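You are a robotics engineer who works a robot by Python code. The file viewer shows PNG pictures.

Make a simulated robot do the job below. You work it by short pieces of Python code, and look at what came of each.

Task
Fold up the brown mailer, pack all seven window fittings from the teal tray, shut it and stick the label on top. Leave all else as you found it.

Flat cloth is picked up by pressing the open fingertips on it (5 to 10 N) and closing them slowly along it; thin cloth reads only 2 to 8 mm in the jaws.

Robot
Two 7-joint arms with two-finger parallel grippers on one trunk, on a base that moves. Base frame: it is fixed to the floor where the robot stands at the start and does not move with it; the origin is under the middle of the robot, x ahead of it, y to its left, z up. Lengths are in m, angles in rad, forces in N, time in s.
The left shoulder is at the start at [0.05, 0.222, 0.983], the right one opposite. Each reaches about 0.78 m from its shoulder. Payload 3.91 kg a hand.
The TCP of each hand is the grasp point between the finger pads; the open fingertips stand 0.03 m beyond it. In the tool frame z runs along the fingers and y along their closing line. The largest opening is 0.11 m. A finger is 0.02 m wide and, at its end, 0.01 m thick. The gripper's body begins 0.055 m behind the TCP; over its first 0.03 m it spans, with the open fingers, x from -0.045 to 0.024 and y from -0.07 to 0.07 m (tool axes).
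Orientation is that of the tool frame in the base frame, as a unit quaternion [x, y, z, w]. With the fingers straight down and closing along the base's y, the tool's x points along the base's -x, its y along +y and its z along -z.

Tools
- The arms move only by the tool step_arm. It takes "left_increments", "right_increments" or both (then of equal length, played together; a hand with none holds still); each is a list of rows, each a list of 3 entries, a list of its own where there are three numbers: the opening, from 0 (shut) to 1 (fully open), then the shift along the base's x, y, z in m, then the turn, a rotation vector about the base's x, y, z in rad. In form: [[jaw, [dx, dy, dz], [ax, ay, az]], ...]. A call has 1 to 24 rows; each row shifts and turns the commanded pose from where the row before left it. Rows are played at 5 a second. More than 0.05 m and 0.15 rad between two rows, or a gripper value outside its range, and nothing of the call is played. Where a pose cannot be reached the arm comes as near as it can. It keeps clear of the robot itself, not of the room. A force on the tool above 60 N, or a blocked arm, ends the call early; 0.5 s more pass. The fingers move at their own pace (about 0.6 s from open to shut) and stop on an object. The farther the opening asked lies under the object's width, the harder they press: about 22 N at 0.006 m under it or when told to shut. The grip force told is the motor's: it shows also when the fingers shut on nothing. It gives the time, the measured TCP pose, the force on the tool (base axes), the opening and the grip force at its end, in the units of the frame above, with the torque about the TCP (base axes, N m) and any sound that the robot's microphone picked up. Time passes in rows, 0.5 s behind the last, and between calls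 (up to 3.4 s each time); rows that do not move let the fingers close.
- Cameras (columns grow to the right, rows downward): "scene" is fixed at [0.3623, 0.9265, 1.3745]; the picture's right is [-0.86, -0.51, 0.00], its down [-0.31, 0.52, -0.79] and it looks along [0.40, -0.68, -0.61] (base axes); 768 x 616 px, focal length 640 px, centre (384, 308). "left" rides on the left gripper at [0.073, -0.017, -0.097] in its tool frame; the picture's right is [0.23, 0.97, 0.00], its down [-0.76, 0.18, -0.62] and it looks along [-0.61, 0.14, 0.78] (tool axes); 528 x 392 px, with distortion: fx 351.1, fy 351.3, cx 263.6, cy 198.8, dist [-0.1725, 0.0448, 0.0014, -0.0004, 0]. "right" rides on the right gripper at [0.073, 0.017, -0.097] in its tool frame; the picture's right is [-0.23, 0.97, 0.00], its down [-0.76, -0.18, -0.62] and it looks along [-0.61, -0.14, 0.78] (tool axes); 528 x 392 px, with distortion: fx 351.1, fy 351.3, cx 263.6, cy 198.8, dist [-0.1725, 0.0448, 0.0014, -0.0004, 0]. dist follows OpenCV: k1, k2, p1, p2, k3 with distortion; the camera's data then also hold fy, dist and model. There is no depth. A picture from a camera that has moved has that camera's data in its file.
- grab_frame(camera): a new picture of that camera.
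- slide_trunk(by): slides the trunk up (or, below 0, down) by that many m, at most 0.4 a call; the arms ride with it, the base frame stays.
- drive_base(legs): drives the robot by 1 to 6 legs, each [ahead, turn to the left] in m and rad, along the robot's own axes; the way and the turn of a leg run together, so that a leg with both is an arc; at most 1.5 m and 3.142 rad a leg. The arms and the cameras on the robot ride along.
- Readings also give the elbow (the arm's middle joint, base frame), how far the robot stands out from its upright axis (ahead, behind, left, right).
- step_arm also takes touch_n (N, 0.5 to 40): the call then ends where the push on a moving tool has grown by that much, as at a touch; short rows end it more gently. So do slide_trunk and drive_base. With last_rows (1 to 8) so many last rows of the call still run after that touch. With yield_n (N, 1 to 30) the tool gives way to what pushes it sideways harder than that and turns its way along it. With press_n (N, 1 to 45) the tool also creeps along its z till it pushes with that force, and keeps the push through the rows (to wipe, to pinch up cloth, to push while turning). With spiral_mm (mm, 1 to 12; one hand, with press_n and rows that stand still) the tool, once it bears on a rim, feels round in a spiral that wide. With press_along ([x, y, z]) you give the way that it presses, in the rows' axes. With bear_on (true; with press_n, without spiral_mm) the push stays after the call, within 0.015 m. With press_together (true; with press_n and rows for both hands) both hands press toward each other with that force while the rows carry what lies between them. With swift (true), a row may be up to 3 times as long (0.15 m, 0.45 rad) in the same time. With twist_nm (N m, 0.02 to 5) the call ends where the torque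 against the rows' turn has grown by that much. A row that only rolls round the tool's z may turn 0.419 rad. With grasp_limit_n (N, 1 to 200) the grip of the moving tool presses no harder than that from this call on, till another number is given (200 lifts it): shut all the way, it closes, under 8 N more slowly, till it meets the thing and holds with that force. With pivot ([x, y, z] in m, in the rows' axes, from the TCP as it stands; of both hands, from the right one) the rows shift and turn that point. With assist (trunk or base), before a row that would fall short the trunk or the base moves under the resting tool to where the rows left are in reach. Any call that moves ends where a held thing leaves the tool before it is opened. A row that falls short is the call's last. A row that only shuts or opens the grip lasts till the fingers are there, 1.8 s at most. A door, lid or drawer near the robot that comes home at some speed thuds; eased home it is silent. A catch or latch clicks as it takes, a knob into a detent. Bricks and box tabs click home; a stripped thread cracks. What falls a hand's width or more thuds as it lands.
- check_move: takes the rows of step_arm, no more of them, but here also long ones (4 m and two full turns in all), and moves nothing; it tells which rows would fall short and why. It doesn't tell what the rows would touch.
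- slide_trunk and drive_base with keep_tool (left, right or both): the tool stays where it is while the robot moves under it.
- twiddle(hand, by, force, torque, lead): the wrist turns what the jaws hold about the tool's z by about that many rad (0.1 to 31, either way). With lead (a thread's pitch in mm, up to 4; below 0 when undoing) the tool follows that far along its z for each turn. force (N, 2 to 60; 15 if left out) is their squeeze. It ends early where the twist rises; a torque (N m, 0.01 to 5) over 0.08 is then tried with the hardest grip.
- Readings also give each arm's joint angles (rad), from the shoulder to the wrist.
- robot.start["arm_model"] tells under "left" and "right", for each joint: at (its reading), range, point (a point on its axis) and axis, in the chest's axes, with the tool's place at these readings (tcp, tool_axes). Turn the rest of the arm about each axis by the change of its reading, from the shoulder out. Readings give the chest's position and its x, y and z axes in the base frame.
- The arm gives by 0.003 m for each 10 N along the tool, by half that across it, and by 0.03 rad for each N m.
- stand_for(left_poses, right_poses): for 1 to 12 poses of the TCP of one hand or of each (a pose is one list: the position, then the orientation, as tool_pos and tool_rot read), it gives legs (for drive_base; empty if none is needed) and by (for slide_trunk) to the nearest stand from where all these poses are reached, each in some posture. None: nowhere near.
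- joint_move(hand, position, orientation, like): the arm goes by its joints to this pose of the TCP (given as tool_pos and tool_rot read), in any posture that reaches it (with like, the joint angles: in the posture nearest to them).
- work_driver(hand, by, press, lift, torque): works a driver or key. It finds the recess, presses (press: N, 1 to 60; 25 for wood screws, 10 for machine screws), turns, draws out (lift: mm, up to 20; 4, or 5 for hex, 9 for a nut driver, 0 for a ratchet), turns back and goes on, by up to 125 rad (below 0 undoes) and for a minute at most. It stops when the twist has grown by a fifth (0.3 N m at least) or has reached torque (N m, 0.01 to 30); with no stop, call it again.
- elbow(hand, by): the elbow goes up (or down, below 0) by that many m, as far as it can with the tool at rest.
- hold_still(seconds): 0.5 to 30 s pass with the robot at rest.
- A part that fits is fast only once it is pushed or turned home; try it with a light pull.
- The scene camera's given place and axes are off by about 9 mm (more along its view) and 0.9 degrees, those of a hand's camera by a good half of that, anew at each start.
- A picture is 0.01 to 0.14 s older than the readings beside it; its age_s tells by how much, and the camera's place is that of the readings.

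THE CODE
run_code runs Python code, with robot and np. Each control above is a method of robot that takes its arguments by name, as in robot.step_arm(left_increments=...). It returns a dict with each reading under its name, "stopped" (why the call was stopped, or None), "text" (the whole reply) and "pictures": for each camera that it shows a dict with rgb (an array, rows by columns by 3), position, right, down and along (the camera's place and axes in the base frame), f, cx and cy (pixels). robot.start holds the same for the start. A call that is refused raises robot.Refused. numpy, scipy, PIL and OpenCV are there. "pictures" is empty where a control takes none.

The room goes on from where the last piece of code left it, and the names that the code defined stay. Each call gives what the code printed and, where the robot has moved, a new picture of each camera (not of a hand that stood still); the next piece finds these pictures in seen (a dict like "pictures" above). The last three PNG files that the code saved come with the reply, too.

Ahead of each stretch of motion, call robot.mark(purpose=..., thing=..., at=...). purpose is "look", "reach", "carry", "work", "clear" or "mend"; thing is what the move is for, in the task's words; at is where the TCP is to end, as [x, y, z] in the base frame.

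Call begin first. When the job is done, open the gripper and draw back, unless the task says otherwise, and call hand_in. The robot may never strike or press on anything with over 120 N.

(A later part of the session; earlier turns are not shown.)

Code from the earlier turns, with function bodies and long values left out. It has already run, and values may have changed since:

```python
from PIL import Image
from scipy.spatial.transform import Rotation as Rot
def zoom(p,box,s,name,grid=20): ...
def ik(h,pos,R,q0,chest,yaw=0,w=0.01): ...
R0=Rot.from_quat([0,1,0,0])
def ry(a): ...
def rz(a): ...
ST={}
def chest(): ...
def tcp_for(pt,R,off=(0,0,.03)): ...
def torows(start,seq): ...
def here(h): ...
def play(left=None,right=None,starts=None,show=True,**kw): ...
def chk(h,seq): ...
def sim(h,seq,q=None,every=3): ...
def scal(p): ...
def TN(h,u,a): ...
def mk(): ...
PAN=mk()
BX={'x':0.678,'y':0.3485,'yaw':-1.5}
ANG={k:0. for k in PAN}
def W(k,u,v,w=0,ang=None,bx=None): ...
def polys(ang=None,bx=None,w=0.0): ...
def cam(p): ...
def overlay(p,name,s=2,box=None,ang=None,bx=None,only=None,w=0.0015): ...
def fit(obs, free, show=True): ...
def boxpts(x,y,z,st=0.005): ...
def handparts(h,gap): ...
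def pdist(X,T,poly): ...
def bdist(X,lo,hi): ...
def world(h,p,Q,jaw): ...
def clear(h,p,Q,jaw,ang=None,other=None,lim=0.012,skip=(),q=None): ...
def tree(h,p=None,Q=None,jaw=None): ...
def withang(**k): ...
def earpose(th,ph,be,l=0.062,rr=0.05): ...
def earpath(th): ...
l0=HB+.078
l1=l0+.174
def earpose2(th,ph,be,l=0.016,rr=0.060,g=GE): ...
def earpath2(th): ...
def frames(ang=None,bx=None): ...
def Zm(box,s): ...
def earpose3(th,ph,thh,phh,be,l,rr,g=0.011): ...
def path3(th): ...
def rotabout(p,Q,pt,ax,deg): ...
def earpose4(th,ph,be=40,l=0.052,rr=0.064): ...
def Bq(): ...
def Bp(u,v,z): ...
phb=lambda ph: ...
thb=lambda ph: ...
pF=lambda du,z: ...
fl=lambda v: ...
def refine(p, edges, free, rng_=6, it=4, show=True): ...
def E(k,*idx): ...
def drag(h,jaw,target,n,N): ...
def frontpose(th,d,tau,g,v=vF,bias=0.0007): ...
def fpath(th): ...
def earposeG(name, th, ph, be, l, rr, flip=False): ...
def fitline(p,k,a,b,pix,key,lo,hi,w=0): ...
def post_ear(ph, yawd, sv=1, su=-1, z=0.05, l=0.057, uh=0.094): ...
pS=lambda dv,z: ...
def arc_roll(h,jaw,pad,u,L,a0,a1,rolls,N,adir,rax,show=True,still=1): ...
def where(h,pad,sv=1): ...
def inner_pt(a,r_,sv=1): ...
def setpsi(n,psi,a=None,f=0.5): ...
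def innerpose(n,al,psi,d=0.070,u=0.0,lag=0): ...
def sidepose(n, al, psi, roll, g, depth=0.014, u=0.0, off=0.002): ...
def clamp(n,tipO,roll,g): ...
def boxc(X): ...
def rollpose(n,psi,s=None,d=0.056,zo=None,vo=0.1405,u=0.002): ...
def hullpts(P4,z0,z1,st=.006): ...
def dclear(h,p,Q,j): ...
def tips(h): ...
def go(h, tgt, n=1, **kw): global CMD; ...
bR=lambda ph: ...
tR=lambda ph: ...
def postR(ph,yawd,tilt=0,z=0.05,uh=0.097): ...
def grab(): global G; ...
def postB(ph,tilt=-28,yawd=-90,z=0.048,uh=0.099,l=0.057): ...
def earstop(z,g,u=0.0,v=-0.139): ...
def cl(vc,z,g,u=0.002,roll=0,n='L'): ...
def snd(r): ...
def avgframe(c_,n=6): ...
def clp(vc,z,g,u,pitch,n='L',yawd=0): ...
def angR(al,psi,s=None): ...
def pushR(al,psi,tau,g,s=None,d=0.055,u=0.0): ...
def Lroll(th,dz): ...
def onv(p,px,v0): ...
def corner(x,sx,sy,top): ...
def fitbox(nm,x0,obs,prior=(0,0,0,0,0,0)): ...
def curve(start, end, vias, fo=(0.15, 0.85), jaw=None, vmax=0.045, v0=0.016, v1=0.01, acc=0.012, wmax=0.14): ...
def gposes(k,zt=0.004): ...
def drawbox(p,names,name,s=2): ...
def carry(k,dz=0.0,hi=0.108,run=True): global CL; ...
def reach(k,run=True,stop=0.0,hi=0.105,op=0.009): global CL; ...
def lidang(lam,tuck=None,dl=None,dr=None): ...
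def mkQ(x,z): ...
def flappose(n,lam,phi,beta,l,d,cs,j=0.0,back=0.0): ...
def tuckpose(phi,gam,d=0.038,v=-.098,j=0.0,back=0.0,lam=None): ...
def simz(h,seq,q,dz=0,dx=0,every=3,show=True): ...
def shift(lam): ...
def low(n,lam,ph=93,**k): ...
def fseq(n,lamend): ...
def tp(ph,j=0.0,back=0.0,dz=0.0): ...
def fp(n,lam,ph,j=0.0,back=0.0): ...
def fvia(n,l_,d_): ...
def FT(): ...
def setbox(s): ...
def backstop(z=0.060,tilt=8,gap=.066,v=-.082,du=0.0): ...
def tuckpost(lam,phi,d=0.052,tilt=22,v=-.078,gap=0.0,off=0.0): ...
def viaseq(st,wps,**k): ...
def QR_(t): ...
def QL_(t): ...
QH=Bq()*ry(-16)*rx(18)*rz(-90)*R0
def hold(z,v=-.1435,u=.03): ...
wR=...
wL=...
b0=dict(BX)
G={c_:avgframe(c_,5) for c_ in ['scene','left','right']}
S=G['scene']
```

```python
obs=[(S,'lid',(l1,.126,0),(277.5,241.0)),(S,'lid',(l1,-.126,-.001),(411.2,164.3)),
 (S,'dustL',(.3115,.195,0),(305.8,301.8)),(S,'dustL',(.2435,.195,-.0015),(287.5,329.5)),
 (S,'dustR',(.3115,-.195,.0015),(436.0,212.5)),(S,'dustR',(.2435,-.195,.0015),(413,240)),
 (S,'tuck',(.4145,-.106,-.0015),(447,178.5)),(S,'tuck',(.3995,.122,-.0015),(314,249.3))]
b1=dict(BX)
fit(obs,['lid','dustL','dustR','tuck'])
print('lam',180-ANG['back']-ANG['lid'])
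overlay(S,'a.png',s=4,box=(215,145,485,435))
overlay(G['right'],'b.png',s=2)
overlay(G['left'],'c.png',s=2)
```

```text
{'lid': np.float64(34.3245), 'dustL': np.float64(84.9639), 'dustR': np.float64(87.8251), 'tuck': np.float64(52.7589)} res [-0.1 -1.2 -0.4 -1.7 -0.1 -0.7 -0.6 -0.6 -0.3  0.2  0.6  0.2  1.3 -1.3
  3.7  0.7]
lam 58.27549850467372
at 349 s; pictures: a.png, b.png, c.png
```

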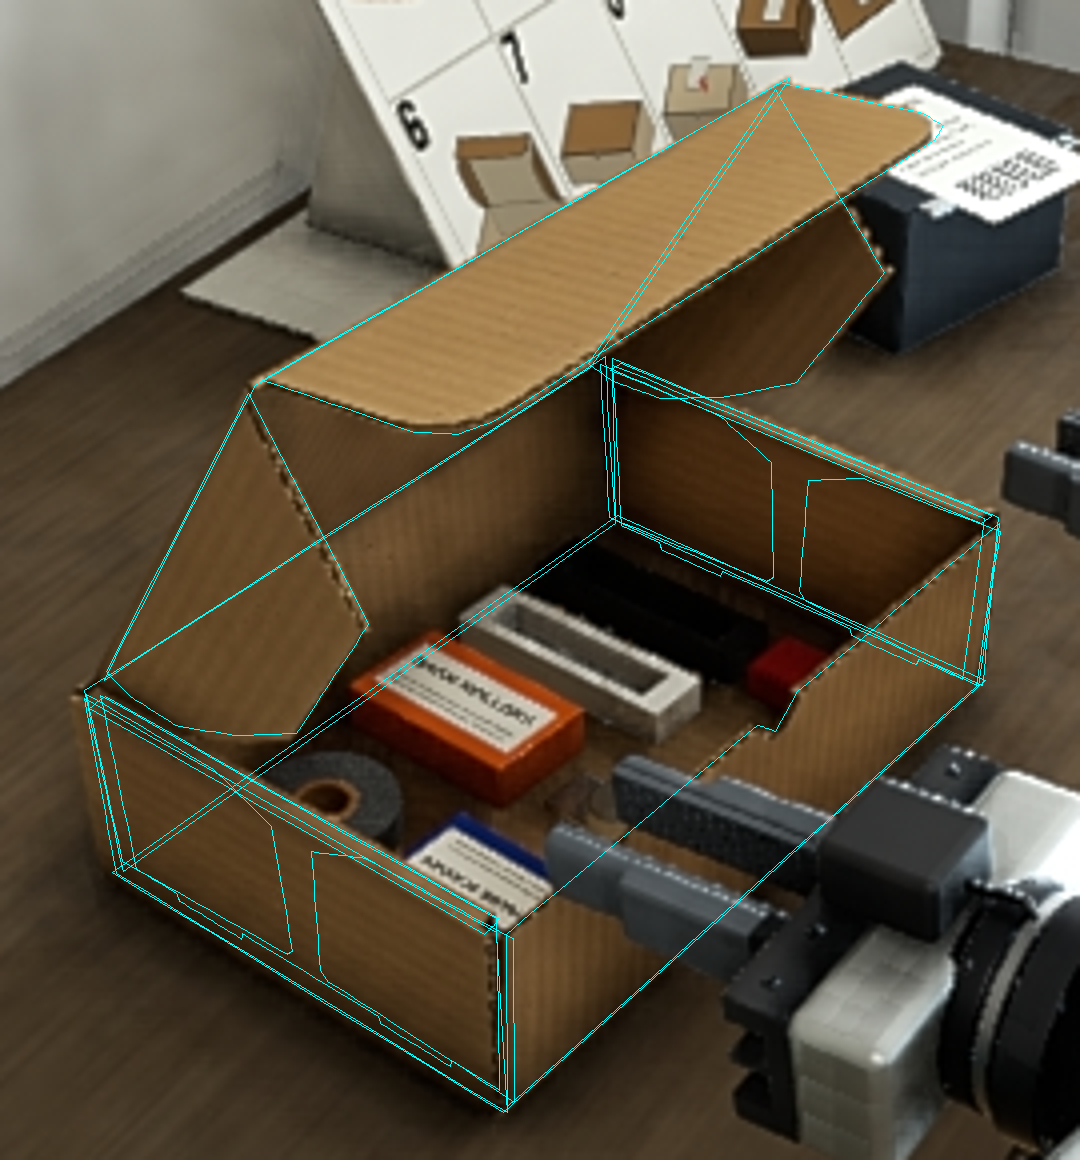

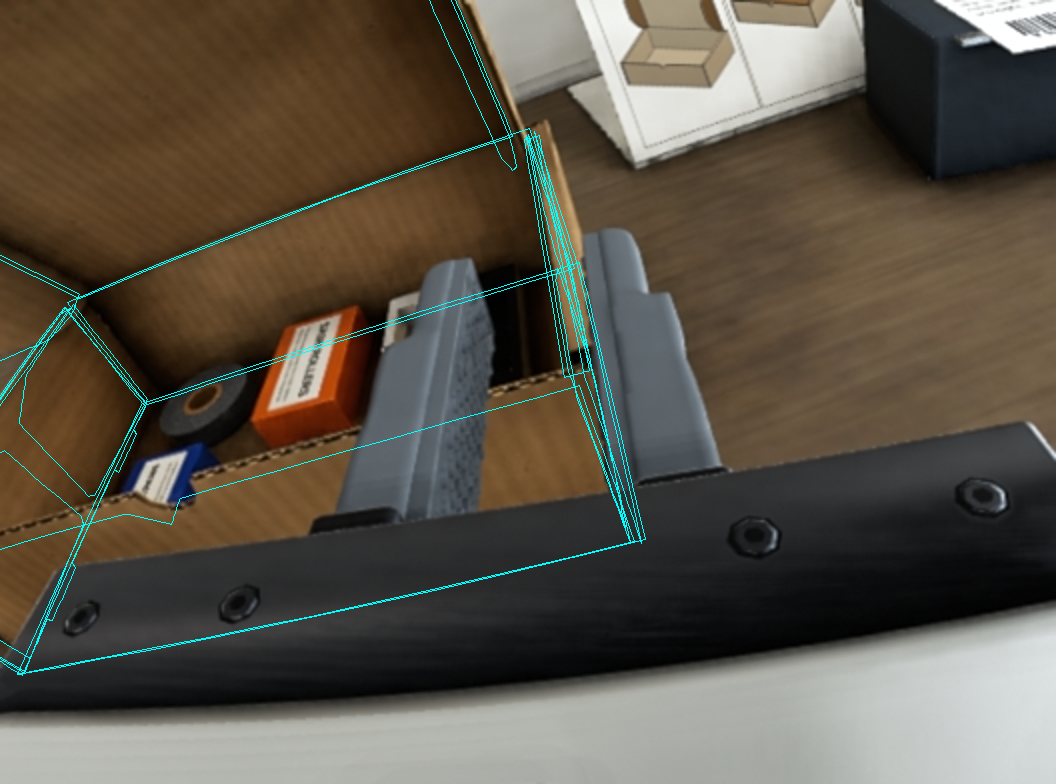

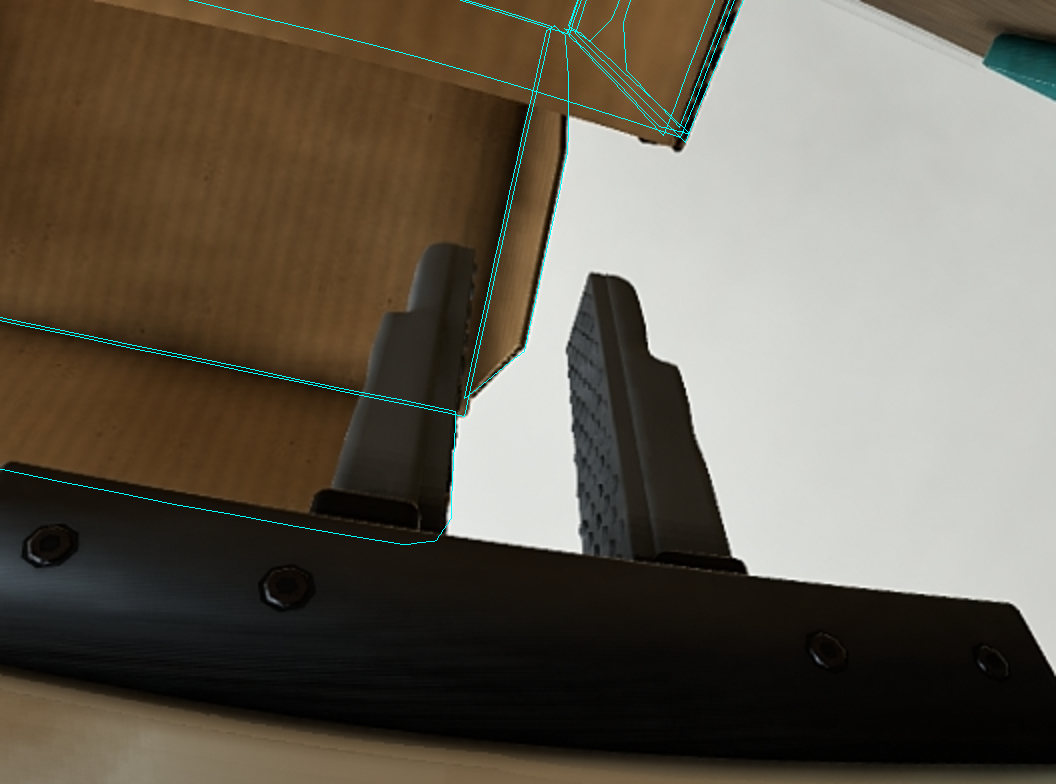

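```python
Rp,Lp=G['right'],G['left']
zoom(Rp,(30,130,130,270),6,'a.png',10)
zoom(Rp,(230,140,330,220),8,'b.png',10)
zoom(Lp,(290,30,380,100),8,'c.png',10)
print('QH',(Bq().inv()*QH).as_matrix().round(2))
for w in wR: print('R',boxc(w[0]).round(3),(Bq().inv()*w[1]).as_matrix()[:,[0,2]].T.round(2).tolist(),w[2:])
for w in wL: print('L',boxc(w[0]).round(3),(Bq().inv()*w[1]).as_matrix()[:,[0,2]].T.round(2).tolist(),w[2:])
for h in ('left','right'): print(h,boxc(here(h)[0]).round(3),(Bq().inv()*here(h)[1]).as_matrix()[:,[0,2]].T.round(2).tolist())
for lam in (58,50,40,30,20,10,0): print(lam,clear('right',*hold(.083),lidang(lam,tuck=52 if lam>35 else 97),lim=.015))
```

```text
QH [[-0.09  0.96  0.26]
 [ 0.95  0.    0.31]
 [ 0.3   0.28 -0.91]]
R [-0.122 -0.165  0.13 ] [[0.41, -0.0, 0.91], [0.91, 0.0, -0.41]] (0.1, 3)
R [-0.093 -0.205  0.139] [[0.64, -0.0, 0.77], [0.77, 0.0, -0.64]] (0, 2)
R [-0.038 -0.198  0.138] [[0.51, 0.6, 0.62], [0.61, 0.25, -0.75]] (0,)
R [ 0.022 -0.164  0.127] [[-0.09, 0.95, 0.3], [0.26, 0.31, -0.91]] (0.0,)
R [ 0.022 -0.153  0.117] [[-0.09, 0.95, 0.3], [0.26, 0.31, -0.91]] (0.0, 1)
L [-0.162  0.118  0.147] [[-0.41, -0.0, -0.91], [0.91, 0.0, -0.41]] (0.1, 3)
L [-0.163  0.09   0.211] [[-0.71, 0.0, -0.71], [0.71, 0.0, -0.71]] (0, 3)
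L [-0.127  0.03   0.246] [[-0.87, 0.0, -0.5], [0.5, 0.0, -0.87]] (0, 2)
L [-0.091 -0.02   0.237] [[-0.93, -0.0, -0.37], [0.37, 0.0, -0.93]] (0.0, 2)
left [-0.138  0.11   0.117] [[-0.07, -0.08, -0.99], [1.0, 0.05, -0.07]]
right [-0.136 -0.131  0.12 ] [[0.06, -0.08, 0.99], [1.0, -0.05, -0.07]]
58 ['f+/earBR 9', 'f+/sideR 5', 'f+/spineR 5', 'f+/innerR 6', 'f+/dustR 5', 'f-/earBR 9', 'f-/sideR 2', 'f-/spineR 2', 'f-/innerR 4', 'f-/dustR 5', 'cam/lid -1', 'cam/tuck -1', 'cam/dustR 3']
50 ['f+/earBR 9', 'f+/sideR 5', 'f+/spineR 5', 'f+/innerR 6', 'f+/dustR 5', 'f-/earBR 9', 'f-/sideR 2', 'f-/spineR 2', 'f-/innerR 4', 'f-/dustR 4', 'cam/lid 8', 'cam/tuck 11', 'cam/dustR 10']
40 ['f+/earBR 9', 'f+/sideR 5', 'f+/spineR 5', 'f+/innerR 6', 'f+/dustR 5', 'f-/earBR 9', 'f-/sideR 2', 'f-/spineR 2', 'f-/innerR 4', 'f-/dustR 5']
30 ['f+/lid 13', 'f+/earBR 9', 'f+/sideR 5', 'f+/spineR 5', 'f+/innerR 6', 'f+/dustR 5', 'f-/earBR 9', 'f-/sideR 2', 'f-/spineR 2', 'f-/innerR 4', 'f-/dustR 5']
20 ['f+/lid 10', 'f+/earBR 9', 'f+/sideR 5', 'f+/spineR 5', 'f+/innerR 6', 'f+/dustR 6', 'f-/lid 12', 'f-/earBR 9', 'f-/sideR 2', 'f-/spineR 2', 'f-/innerR 4', 'f-/dustR 6']
10 ['f+/lid 6', 'f+/earBR 9', 'f+/sideR 5', 'f+/spineR 5', 'f+/innerR 6', 'f+/dustR 6', 'f-/lid 8', 'f-/earBR 9', 'f-/sideR 2', 'f-/spineR 2', 'f-/innerR 4', 'f-/dustR 6']
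0 ['f+/lid 9', 'f+/earBR 9', 'f+/sideR 5', 'f+/spineR 5', 'f+/innerR 6', 'f+/dustR 9', 'f-/lid 7', 'f-/earBR 9', 'f-/sideR 2', 'f-/spineR 2', 'f-/innerR 4', 'f-/dustR 7']
at 349 s; pictures: a.png, b.png, c.png
```

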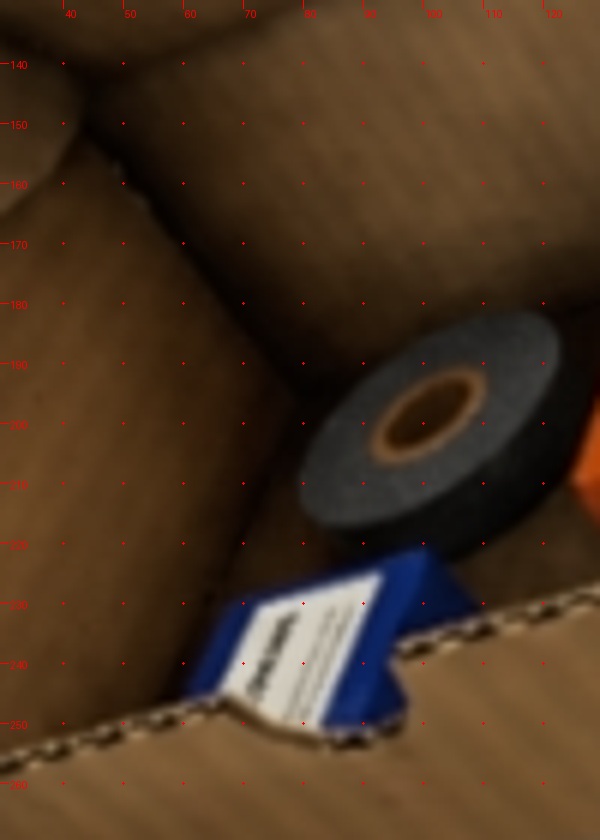

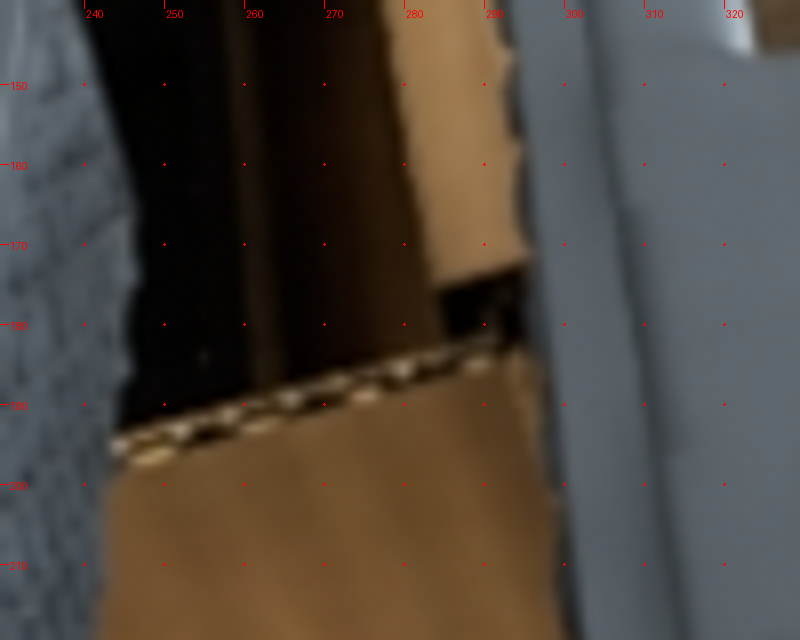

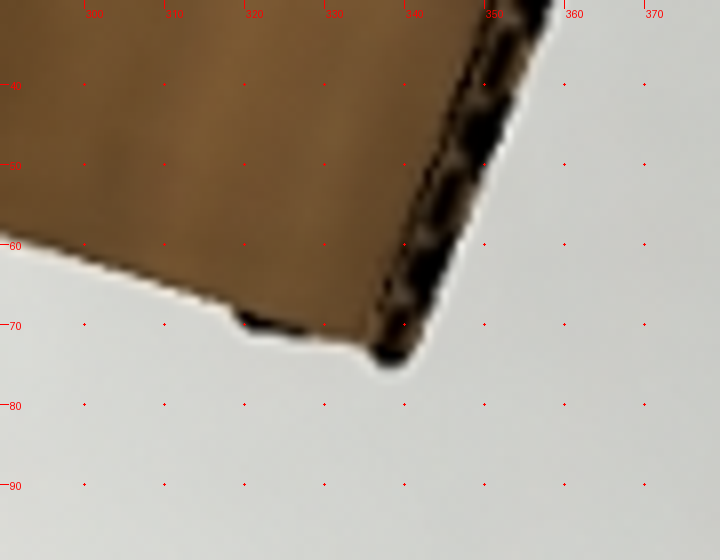

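```python
obs=[(Rp,'front',(-.1655,.011,-.0015),(67,248)),(Rp,'front',(-.1655,-.011,-.0015),(95,240.5)),
(Rp,'front',(-.1655,-.1345,-.0015),(292.5,184)),(Lp,'front',(-.1655,.1345,-.0015),(335.5,72.5)),
(Rp,'spineR',(.086,-.2135,-.0015),(272.5,59.5)),(Rp,'spineR',(.086,-.2235,-.0015),(264.5,64)),(Rp,'spineR',(-.086,-.2235,-.0015),(284,176)),
(Rp,'back',(.1675,.128,.0015),(44,143))]
fit(obs,['x','y','yaw'])
bH=dict(BX)
fit(obs,['x','y','yaw','z','front'])
print(BX)
BX.update(bH);ANG['front']=87.5
overlay(Rp,'a.png',s=2);overlay(Lp,'b.png',s=2)
```

```text
{'x': np.float64(0.7621), 'y': np.float64(0.3326), 'yaw': np.float64(-7.7542)} res [-0.1  2.2 -0.1  1.7  0.1  2.3 -3.3 -9.1 -0.4  0.8 -2.8 -0.7 -3.4 -0.9
 -1.8  1.3]
{'x': np.float64(0.7592), 'y': np.float64(0.3322), 'yaw': np.float64(-7.9795), 'z': np.float64(0.0019), 'front': np.float64(88.9211)} res [-2.2  1.2 -2.   0.7  0.2  1.1 -5.6 -4.8  0.4 -0.2 -2.1 -1.7 -3.   0.1
 -2.9  0.8]
{'x': 0.7591983457616819, 'y': 0.3322363385472225, 'yaw': -7.979529014476761, 'z': 0.0019171153428432905, 'roll': 0, 'pitch': 0}
at 349 s; pictures: a.png, b.png
```

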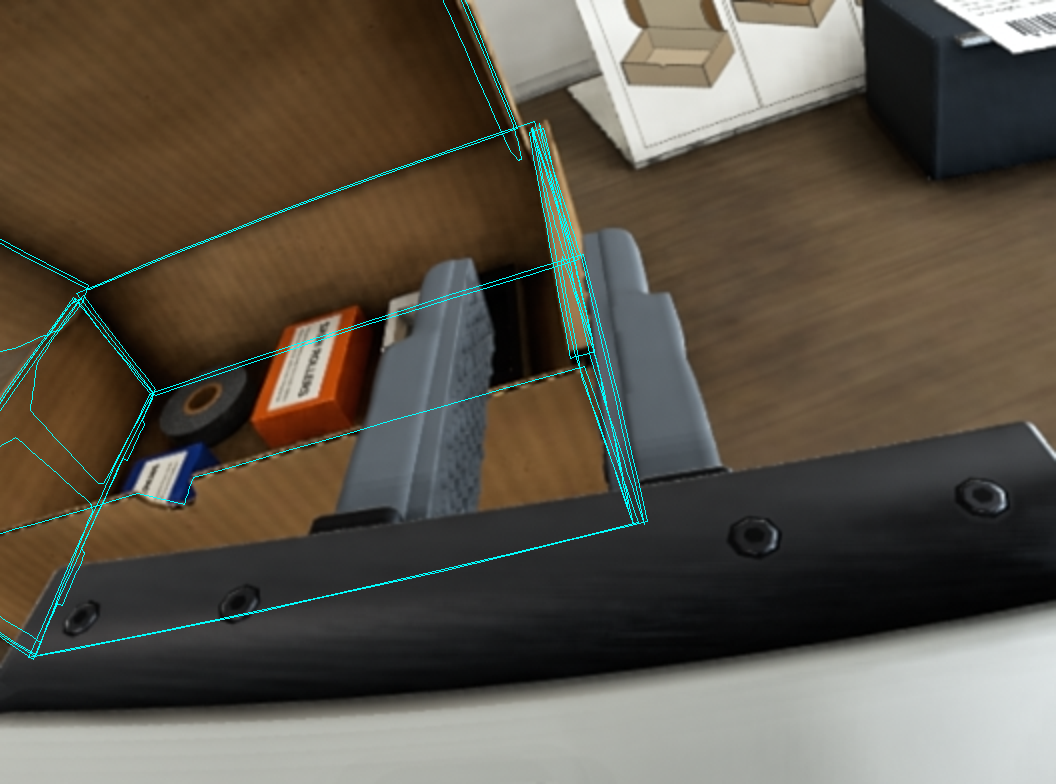

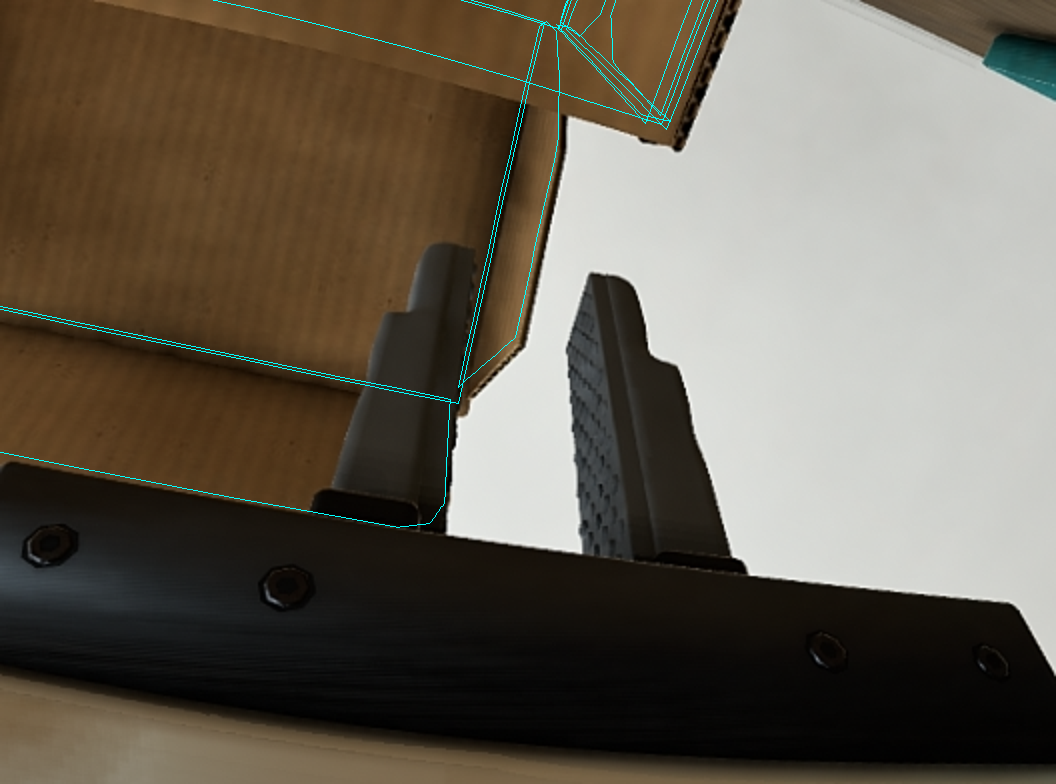

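```python
BX.update(x=0.7580,y=0.3335,yaw=-7.8,z=0);ANG['front']=88
ANG['tuck']=52.5;ANG['dustL']=86;ANG['dustR']=87
VP=-.012
def QS(tilt): return Bq()*ry(-tilt)*rz(-90)*R0
def tipc(Q,n,gap,sg,rr=.002):
    # point of finger sg (+1 rear, -1 front) nearest to a face whose inward normal is n (base axes)
    nt=Q.inv().apply(n);cs=np.array([[0,sg*(gap/2+rr),.03-rr],[0,sg*(gap/2+.01-rr),.03-rr]])
    return cs[np.argmax(cs@nt)]+rr*nt
def strad(lam,phi,tilt,gap=.060,d=.052,off=0,v=None):
    T=frames(lidang(lam,phi))['tuck'];Q=QS(tilt)
    return tcp_for((T@np.array([l1+d,VP if v is None else v,-.0015-off,1]))[:3],Q,tipc(Q,T[:3,2],gap,-1)),Q,gap/.11
def onlid(lam,a,tilt,gap,off=0,v=None):
    T=frames(lidang(lam))['lid'];Q=QS(tilt)
    return tcp_for((T@np.array([l1-a,VP if v is None else v,-.0015-off,1]))[:3],Q,tipc(Q,T[:3,2],gap,1)),Q,gap/.11
def lidgap(P,lam):
    T=frames(lidang(lam))['lid'];X=P[0]+P[1].apply(tipc(P[1],T[:3,2],P[2]*.11,1));l=np.linalg.inv(T)@np.r_[X,1];return round(l1-l[0],4),round(-l[2]-.0015,4)
def tucktip(lam,phi): return boxc(W('tuck',l1+.073,0,-.0015,lidang(lam,phi)))[[0,2]].round(4)
print('rim inner',boxc(W('front',-.1655,.05,.0015)).round(4))
tR=tree('right',*hold(.079))
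q=np.array(ST['left_joint angles']);c,yaw=chest()
q0=q.copy();q0[6]=0.4
for lam,phi,t in [(58,52.5,25),(49,60,25),(41,70,25),(37,82,25),(34,92,25),(30,99,25),(26,101,27),(23,101,30),(20,99,30),(18,97,30)]:
    P=strad(lam,phi,t)
    q0,e,er=ik('left',P[0],P[1],q0,c,yaw)
    print(lam,phi,t,boxc(P[0]).round(3),'lidfinger',lidgap(P,lam),'tip',tucktip(lam,phi),q0.round(2),round(e,3),round(er,2),clear('left',*P,lidang(lam,phi),other=tR,lim=.01))
```

```text
rim inner [-0.0907  0.05    0.0775]
58 52.5 25 [-0.028 -0.012  0.277] lidfinger (np.float64(-0.0259), np.float64(0.0269)) tip [-0.0717  0.2355] [ 1.86 -0.06 -1.06  0.87  1.15 -1.82 -0.85] 0.0 0.0 ['f-/tuck -1']
49 60 25 [-0.05  -0.012  0.246] lidfinger (np.float64(-0.0097), np.float64(0.0205)) tip [-0.0931  0.1983] [ 1.76  0.03 -1.06  1.13  1.15 -1.86 -0.71] 0.0 0.0 ['f-/tuck -0']
41 70 25 [-0.068 -0.012  0.21 ] lidfinger (np.float64(0.005), np.float64(0.0073)) tip [-0.1029  0.1595] [ 1.67  0.09 -1.08  1.33  1.14 -1.86 -0.61] 0.0 0.0 ['f+/lid 7', 'f+/tuck 9', 'f-/tuck -0']
37 82 25 [-0.068 -0.012  0.189] lidfinger (np.float64(0.0193), np.float64(0.002)) tip [-0.0986  0.1336] [ 1.63  0.11 -1.1   1.37  1.12 -1.84 -0.58] 0.0 0.0 ['f+/lid 1', 'f-/tuck -1']
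34 92 25 [-0.065 -0.012  0.173] lidfinger (np.float64(0.0313), np.float64(-0.0007)) tip [-0.0912  0.1156] [ 1.6   0.11 -1.11  1.38  1.1  -1.81 -0.58] 0.0 0.0 ['f+/lid -1', 'f-/tuck -1']
30 99 25 [-0.062 -0.012  0.158] lidfinger (np.float64(0.0414), np.float64(-0.003)) tip [-0.0852  0.0988] [ 1.57  0.12 -1.13  1.4   1.09 -1.79 -0.58] 0.0 0.0 ['f+/lid -1', 'f-/tuck -1']
26 101 27 [-0.064 -0.012  0.146] lidfinger (np.float64(0.045), np.float64(-0.0041)) tip [-0.0837  0.0856] [ 1.54  0.14 -1.15  1.46  1.05 -1.76 -0.54] 0.0 0.0 ['f+/lid -1', 'f-/tuck -1']
23 101 30 [-0.068 -0.012  0.138] lidfinger (np.float64(0.045), np.float64(-0.0041)) tip [-0.0838  0.0763] [ 1.52  0.17 -1.17  1.53  1.   -1.74 -0.5 ] 0.0 0.0 ['f+/lid -1', 'f-/tuck -1']
20 99 30 [-0.07  -0.012  0.129] lidfinger (np.float64(0.0458), np.float64(-0.0064)) tip [-0.0859  0.0676] [ 1.5   0.18 -1.17  1.55  0.99 -1.73 -0.49] 0.0 0.0 ['f+/lid -1', 'f-/front 4', 'f-/tuck -1']
18 97 30 [-0.072 -0.012  0.123] lidfinger (np.float64(0.0457), np.float64(-0.008)) tip [-0.0878  0.0618] [ 1.49  0.18 -1.18  1.57  0.98 -1.73 -0.48] 0.0 0.0 ['f+/lid -1', 'f-/front -1', 'f-/tuck -1']
at 349 s; pictures: none, as the robot has not moved
```

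```python
from scipy.optimize import brentq
def both(lam,phi,gap=.060,d=.052,lg=0.0005):
    t=brentq(lambda t:lidgap(strad(lam,phi,t,gap,d),lam)[1]-lg,10,60);return t
def phiwall(lam): return brentq(lambda p:boxc(W('tuck',l1+.073,0,-.0015,lidang(lam,p)))[0]+.0905,70,120)
q0=q.copy();q0[6]=0.4
for lam,phi in [(35,88),(32,95),(29,100),(26,101),(23,101),(20.5,99.5)]:
    t=both(lam,phi);P=strad(lam,phi,t);q0,e,er=ik('left',P[0],P[1],q0,c,yaw)
    print(lam,phi,round(t,1),boxc(P[0]).round(3),lidgap(P,lam),'tip',tucktip(lam,phi),q0.round(2),round(e,3),clear('left',*P,lidang(lam,phi),other=tR,lim=.01))
for lam,t,g in [(20.5,37,.060),(18,32,.064),(14,25,.068),(9,18,.072),(4,13,.072),(0,10,.072),(-1,10,.072)]:
    P=onlid(lam,.042,t,g);q0,e,er=ik('left',P[0],P[1],q0,c,yaw)
    print(lam,round(phiwall(lam),1),t,boxc(P[0]).round(3),q0.round(2),round(e,3),clear('left',*P,lidang(lam,phiwall(lam)),other=tR,lim=.014))
```

```text
35 88 25.8 [-0.067 -0.012  0.179] (np.float64(0.0259), np.float64(0.0005)) tip [-0.0946  0.1218] [ 1.68  0.15 -1.22  1.4   1.21 -1.74 -0.54] 0.0 ['f+/lid -0', 'f-/tuck -1']
32 95 29.3 [-0.067 -0.012  0.167] (np.float64(0.0318), np.float64(0.0005)) tip [-0.089   0.1073] [ 1.66  0.18 -1.24  1.48  1.15 -1.7  -0.49] 0.0 ['f+/lid -0', 'f-/tuck -1']
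29 100 31.7 [-0.067 -0.012  0.156] (np.float64(0.0369), np.float64(0.0005)) tip [-0.0843  0.0952] [ 1.63  0.2  -1.26  1.53  1.1  -1.67 -0.46] 0.0 ['f+/lid -0', 'f-/tuck -1']
26 101 34.6 [-0.07  -0.012  0.148] (np.float64(0.0379), np.float64(0.0005)) tip [-0.0837  0.0856] [ 1.61  0.22 -1.28  1.6   1.05 -1.64 -0.42] 0.0 ['f+/lid -0', 'f-/tuck -1']
23 101 37.6 [-0.073 -0.012  0.139] (np.float64(0.0379), np.float64(0.0005)) tip [-0.0838  0.0763] [ 1.59  0.24 -1.31  1.67  0.99 -1.62 -0.37] 0.0 ['f+/lid -0', 'f-/tuck -1']
20.5 99.5 40.2 [-0.077 -0.012  0.132] (np.float64(0.0364), np.float64(0.0005)) tip [-0.0853  0.069 ] [ 1.57  0.26 -1.33  1.72  0.93 -1.61 -0.33] 0.0 ['f+/lid -0', 'f-/front 6', 'f-/tuck -1']
20.5 95.3 37 [-0.072 -0.012  0.132] [ 1.58  0.24 -1.31  1.66  0.99 -1.62 -0.38] 0.0 ['f+/lid -1', 'f-/front 8', 'f-/tuck -1']
18 94.9 32 [-0.075 -0.012  0.129] [ 1.58  0.22 -1.29  1.61  1.06 -1.65 -0.41] 0.0 ['f+/lid -1', 'f-/front 3', 'f-/tuck 1']
14 93.6 25 [-0.079 -0.012  0.125] [ 1.58  0.19 -1.27  1.52  1.16 -1.7  -0.46] 0.0 ['f+/lid -1', 'f-/front 6', 'f-/tuck 12']
9 91.0 18 [-0.082 -0.012  0.118] [ 1.58  0.16 -1.25  1.43  1.24 -1.74 -0.51] 0.0 ['f+/lid -1', 'f-/front 13']
4 87.3 13 [-0.082 -0.012  0.111] [ 1.57  0.13 -1.24  1.35  1.29 -1.77 -0.55] 0.0 ['f+/lid -0']
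0 83.7 10 [-0.081 -0.012  0.104] [ 1.56  0.12 -1.24  1.29  1.32 -1.79 -0.58] 0.0 ['f+/lid -0']
-1 82.6 10 [-0.081 -0.012  0.102] [ 1.56  0.12 -1.25  1.3   1.31 -1.78 -0.58] 0.0 ['f+/lid -0']
at 349 s; pictures: none, as the robot has not moved
```

```python
def bp(u,v,z): return Bp(u,v,z)
PL0=strad(58,52.5,25,off=.010)
sL=curve(here('left'),PL0,[bp(-.165,.105,.17),bp(-.165,.07,.265),bp(-.08,0,.31)],fo=(0.03,.85),vmax=.04,v0=.014,v1=.008,wmax=.13)
PRw=(hold(.079)[0]+Bq().apply([-.012,-.038,.028]),QH,0.0)
sR=curve(here('right'),PRw,[bp(-.13,-.19,.13),bp(-.07,-.215,.14)],fo=(0.03,.97),vmax=.03,v0=.012,v1=.008,wmax=.12)
print(len(sL),len(sR))
n=max(len(sL),len(sR));A=lidang(58.3,52.5)
qL=np.array(ST['left_joint angles']);qR=np.array(ST['right_joint angles'])
for i in range(n):
    a=sL[min(i,len(sL)-1)];b=sR[min(i,len(sR)-1)]
    qL,e,_=ik('left',a[0],a[1],qL,c,yaw);qR,e2,_=ik('right',b[0],b[1],qR,c,yaw)
    print(i,'L',boxc(a[0]).round(3),qL.round(1),round(e,3),clear('left',*a,A,other=tree('right',*b),lim=.02,q=qL),'R',boxc(b[0]).round(3),qR.round(1),round(e2,3),clear('right',*b,A,lim=.02,q=qR),dclear('right',*b))
chk('left',sL);chk('right',sR)
```

```text
18 17
0 L [-0.148  0.109  0.133] [ 1.7  0.8 -1.9  2.4 -0.1 -1.5  1.9] 0.0 [] R [-0.137 -0.141  0.122] [ 2.1  0.3 -2.4  2.4 -2.8  1.8  2.5] 0.0 [] {}
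1 L [-0.154  0.107  0.149] [ 1.8  0.8 -1.9  2.5  0.1 -1.4  1.7] 0.0 [] R [-0.133 -0.151  0.124] [ 2.3  0.4 -2.5  2.5 -2.8  1.7  2.4] 0.0 [] {}
2 L [-0.158  0.103  0.165] [ 1.9  0.9 -1.9  2.5  0.2 -1.3  1.6] 0.0 [] R [-0.128 -0.161  0.126] [ 2.4  0.4 -2.5  2.5 -2.8  1.5  2.3] 0.003 [] {}
3 L [-0.162  0.099  0.181] [ 2.   0.9 -1.9  2.5  0.4 -1.3  1.4] 0.0 [] R [-0.122 -0.169  0.127] [ 2.4  0.6 -2.5  2.5 -2.8  1.3  2.1] 0.005 [] {}
4 L [-0.164  0.094  0.198] [ 2.1  0.9 -1.9  2.5  0.6 -1.2  1.3] 0.0 [] R [-0.115 -0.177  0.129] [ 1.8  1.1 -1.8  2.5 -2.8  1.2  1.4] 0.002 [] {}
5 L [-0.165  0.089  0.214] [ 2.2  0.9 -1.8  2.4  0.8 -1.1  1.1] 0.0 [] R [-0.106 -0.184  0.131] [ 1.8  1.1 -1.8  2.4 -2.8  1.1  1.2] 0.0 [] {}
6 L [-0.164  0.082  0.23 ] [ 2.3  0.8 -1.8  2.3  1.  -1.1  0.9] 0.0 [] R [-0.097 -0.189  0.132] [ 1.9  1.2 -1.8  2.4 -2.6  1.   1. ] 0.0 [] {}
7 L [-0.161  0.074  0.245] [ 2.3  0.8 -1.8  2.2  1.2 -1.1  0.7] 0.0 [] R [-0.087 -0.194  0.134] [ 1.9  1.2 -1.9  2.3 -2.4  0.9  0.8] 0.0 [] {}
8 L [-0.154  0.066  0.259] [ 2.3  0.7 -1.7  2.1  1.4 -1.1  0.5] 0.0 [] R [-0.076 -0.197  0.134] [ 2.   1.2 -1.9  2.2 -2.2  0.8  0.6] 0.0 [] {}
9 L [-0.146  0.056  0.27 ] [ 2.3  0.7 -1.7  2.   1.5 -1.1  0.3] 0.0 [] R [-0.065 -0.199  0.135] [ 2.   1.1 -1.9  2.1 -2.   0.8  0.3] 0.0 [] {}
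10 L [-0.135  0.046  0.28 ] [ 2.3  0.6 -1.7  1.9  1.6 -1.2  0.1] 0.0 [] R [-0.054 -0.2    0.136] [ 2.   1.1 -1.9  2.  -1.8  0.8  0.1] 0.0 [] {}
11 L [-0.123  0.036  0.287] [ 2.3  0.5 -1.7  1.7  1.7 -1.3 -0.1] 0.0 [] R [-0.043 -0.2    0.136] [ 2.   1.1 -1.9  1.9 -1.6  0.8 -0.1] 0.0 [] {}
12 L [-0.11   0.026  0.293] [ 2.3  0.4 -1.7  1.6  1.8 -1.3 -0.3] 0.0 [] R [-0.032 -0.199  0.136] [ 2.   1.  -1.9  1.8 -1.5  0.9 -0.3] 0.0 [] {}
13 L [-0.096  0.016  0.297] [ 2.3  0.3 -1.7  1.4  1.8 -1.4 -0.4] 0.0 [] R [-0.022 -0.198  0.136] [ 2.   0.9 -1.8  1.7 -1.4  1.  -0.5] 0.0 [] {}
14 L [-0.081  0.008  0.299] [ 2.3  0.2 -1.7  1.2  1.8 -1.5 -0.6] 0.0 [] R [-0.011 -0.196  0.136] [ 2.   0.9 -1.8  1.6 -1.3  1.1 -0.7] 0.0 [] {}
15 L [-0.061 -0.001  0.297] [ 2.2  0.1 -1.7  1.   1.8 -1.6 -0.7] 0.0 [] R [-0.    -0.194  0.135] [ 2.   0.8 -1.8  1.4 -1.3  1.2 -0.8] 0.0 ['cam/tuck 17'] {}
16 L [-0.039 -0.009  0.291] [ 2.2  0.  -1.7  0.9  1.8 -1.5 -0.8] 0.0 ['f-/tuck 12'] R [ 0.01  -0.191  0.134] [ 1.9  0.7 -1.8  1.4 -1.3  1.2 -0.9] 0.0 ['cam/tuck 14'] {}
17 L [-0.027 -0.012  0.287] [ 2.2 -0.  -1.7  0.8  1.8 -1.5 -0.9] 0.0 ['f-/tuck 8'] R [ 0.01  -0.191  0.134] [ 1.9  0.7 -1.8  1.4 -1.3  1.2 -0.9] 0.0 ['cam/tuck 14'] {}
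left 18 every row is in reach
right 17 right hand would fall short: row 3, 4, 5, 6, 7 (row 3: joint 3, 4, 5 at its end (1 is at the shoulder); short by 0.005 m and 0.052 rad; another posture of the arm reaches the last pose; with assist the robot looks for a place from which the rows are in reach)
at 349 s; pictures: scene
```

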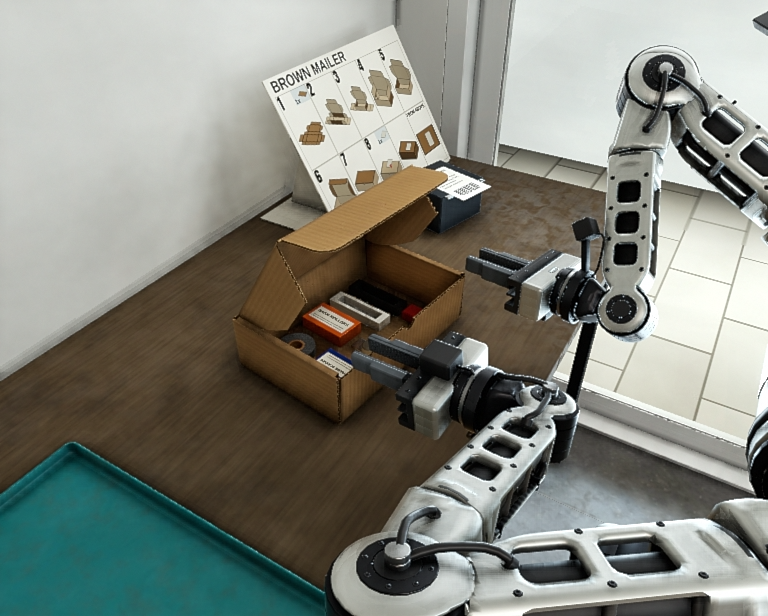

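```python
from scipy.spatial.transform import RotationSpline
from scipy.interpolate import CubicSpline
def flow(start,wps,v=.03,w=.12,n=None,ease=.35):
    P=[start]+list(wps);X=np.array([p[0] for p in P]);Rs=Rot.concatenate([p[1] for p in P])
    dt=[max(np.linalg.norm(b[0]-a[0])/v,(b[1]*a[1].inv()).magnitude()/w,1e-3) for a,b in zip(P,P[1:])];t=np.r_[0,np.cumsum(dt)]
    cs=CubicSpline(t,X,bc_type='natural');rs=RotationSpline(t,Rs);n=n or int(np.ceil(t[-1]*(1+ease*.5)))
    s=np.linspace(0,1,n+1)[1:];s=s-ease*np.sin(2*np.pi*s)/(2*np.pi)*.5
    return [(cs(x),rs(x),float(np.interp(x,t,[p[2] for p in P]))) for x in s*t[-1]]
def QB(x,z):
    z=np.array(z,float);z/=np.linalg.norm(z);x=np.array(x,float);x-=z*(x@z);x/=np.linalg.norm(x);return Bq()*mkQ(x,z)
wR2=[(bp(-.116,-.168,.128),QB([.38,0,.92],[.92,0,-.38]),.1),(bp(-.082,-.200,.137),QB([.63,.08,.77],[.77,0.02,-.64]),0.0),(bp(-.036,-.205,.138),QB([.45,.65,.6],[.58,.22,-.78]),0.0),PRw]
sR=flow(here('right'),wR2,n=18)
qR=np.array(ST['right_joint angles'])
for i,b in enumerate(sR):
    qR,e2,_=ik('right',b[0],b[1],qR,c,yaw);print(i,boxc(b[0]).round(3),qR.round(1),round(e2,3),clear('right',*b,A,lim=.02,q=qR,other=tree('left',*sL[i])),dclear('right',*b))
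chk('right',sR)
print(max(np.linalg.norm(r[2]) for r in torows(here('right'),sR)))
```

```text
0 [-0.134 -0.14   0.122] [ 2.1  0.4 -2.3  2.4 -2.7  1.8  2.4] 0.0 [] {}
1 [-0.127 -0.152  0.124] [ 2.2  0.5 -2.3  2.4 -2.7  1.6  2.3] 0.0 [] {}
2 [-0.119 -0.165  0.127] [ 2.3  0.6 -2.3  2.4 -2.6  1.5  2.2] 0.0 [] {}
3 [-0.107 -0.178  0.131] [ 2.4  0.7 -2.3  2.4 -2.4  1.3  2. ] 0.0 [] {}
4 [-0.094 -0.191  0.134] [ 2.4  0.7 -2.3  2.3 -2.3  1.1  1.8] 0.0 [] {}
5 [-0.08  -0.201  0.137] [ 2.4  0.8 -2.3  2.2 -2.1  1.   1.6] 0.0 [] {}
6 [-0.068 -0.208  0.139] [ 2.4  0.8 -2.4  2.1 -1.9  1.   1.4] 0.0 [] {}
7 [-0.058 -0.211  0.14 ] [ 2.4  0.8 -2.4  2.1 -1.8  0.9  1.1] 0.0 [] {}
8 [-0.05  -0.211  0.14 ] [ 2.4  0.8 -2.4  2.  -1.8  0.9  0.9] 0.0 [] {}
9 [-0.043 -0.208  0.139] [ 2.4  0.8 -2.3  2.  -1.7  0.8  0.6] 0.0 [] {}
10 [-0.036 -0.205  0.138] [ 2.4  0.8 -2.3  1.9 -1.6  0.8  0.4] 0.0 [] {}
11 [-0.029 -0.202  0.137] [ 2.3  0.8 -2.3  1.8 -1.5  0.8  0.1] 0.0 [] {}
12 [-0.022 -0.2    0.136] [ 2.3  0.8 -2.2  1.8 -1.4  0.8 -0.1] 0.0 [] {}
13 [-0.015 -0.198  0.136] [ 2.2  0.8 -2.2  1.7 -1.3  0.9 -0.3] 0.0 [] {}
14 [-0.009 -0.196  0.135] [ 2.2  0.8 -2.1  1.6 -1.2  0.9 -0.5] 0.0 [] {}
15 [-0.002 -0.194  0.135] [ 2.2  0.7 -2.1  1.5 -1.2  1.  -0.6] 0.0 ['cam/tuck 20'] {}
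16 [ 0.004 -0.192  0.135] [ 2.1  0.7 -2.1  1.4 -1.1  1.1 -0.8] 0.0 ['cam/tuck 17'] {}
17 [ 0.01  -0.191  0.134] [ 2.1  0.7 -2.   1.4 -1.1  1.1 -0.9] 0.0 ['cam/tuck 14'] {}
right 18 every row is in reach
0.16264278733398715
at 349 s; pictures: scene
```

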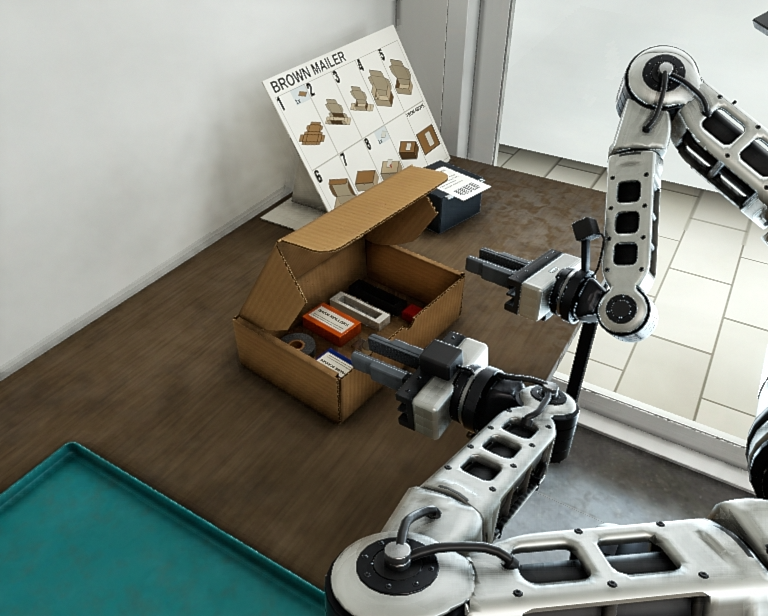

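```python
sR=flow(here('right'),wR2,n=21)
sL=curve(here('left'),PL0,[bp(-.165,.105,.17),bp(-.165,.07,.265),bp(-.08,0,.31)],fo=(0.03,.85),vmax=.035,v0=.014,v1=.008,wmax=.112)
print(len(sL),max(np.linalg.norm(r[2]) for r in torows(here('right'),sR)))
robot.mark(purpose='reach',thing='mailer lid and tuck',at=PL0[0].tolist())
r=play(left=sL,right=sR)
CL,CR=sL[-1],sR[-1]
```

```text
20 0.13995386548674113
stopped: None
  L [0.7293, 0.3265, 1.0681] F [-0.2, 0.5, -0.8] T [-0.01, 0.03, -0.02] gap 0.0602 g 0.0 q [ 2.17 -0.03 -1.73  0.81  1.84 -1.53 -0.86]
  R [0.7434, 0.1436, 0.9129] F [0.1, -0.1, -0.5] T [-0.03, 0.02, 0.02] gap 0.0 g 17.6 q [ 2.02  0.69 -1.95  1.35 -1.16  1.16 -0.92]
  > left joints allow a turn about the tool's z of: [2.094, -4.014]
  > right joints allow a turn about the tool's z of: [4.189, -2.094]
at 354 s; pictures: scene, right, left
```

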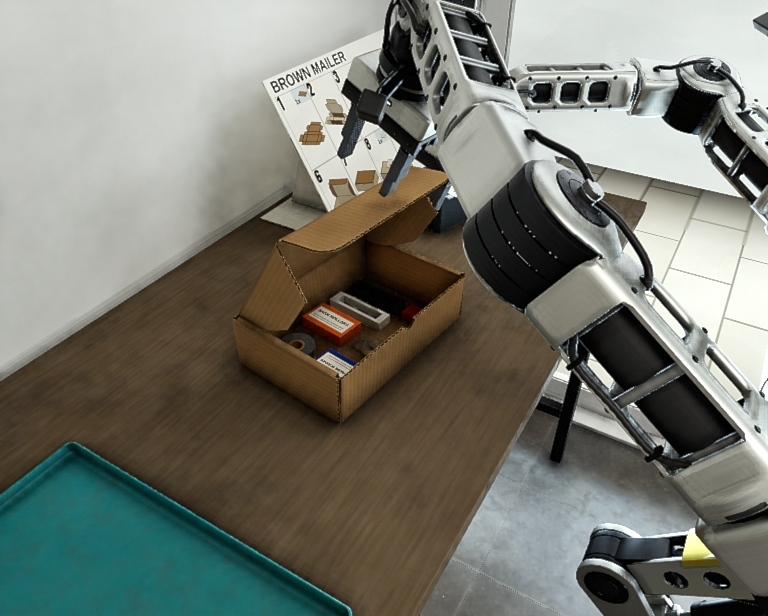

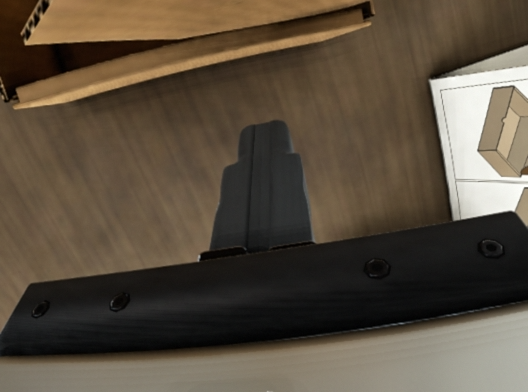

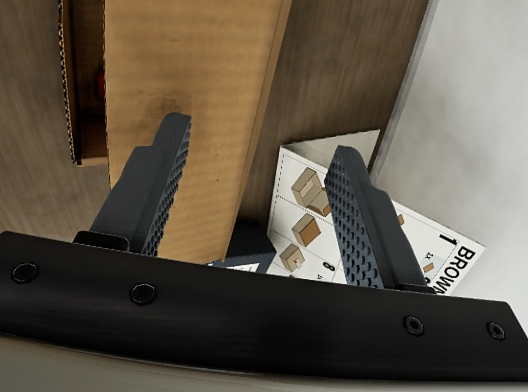

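```python
grab()
ANG['lid']=180-ANG['back']-58.3
overlay(G['left'],'a.png',s=2,only=['tuck','lid','front','spineR'],w=-.0015)
overlay(G['right'],'b.png',s=2,only=['dustR','lid','front','spineR','back'],w=-.0015)
```

```text
at 354 s; pictures: a.png, b.png
```

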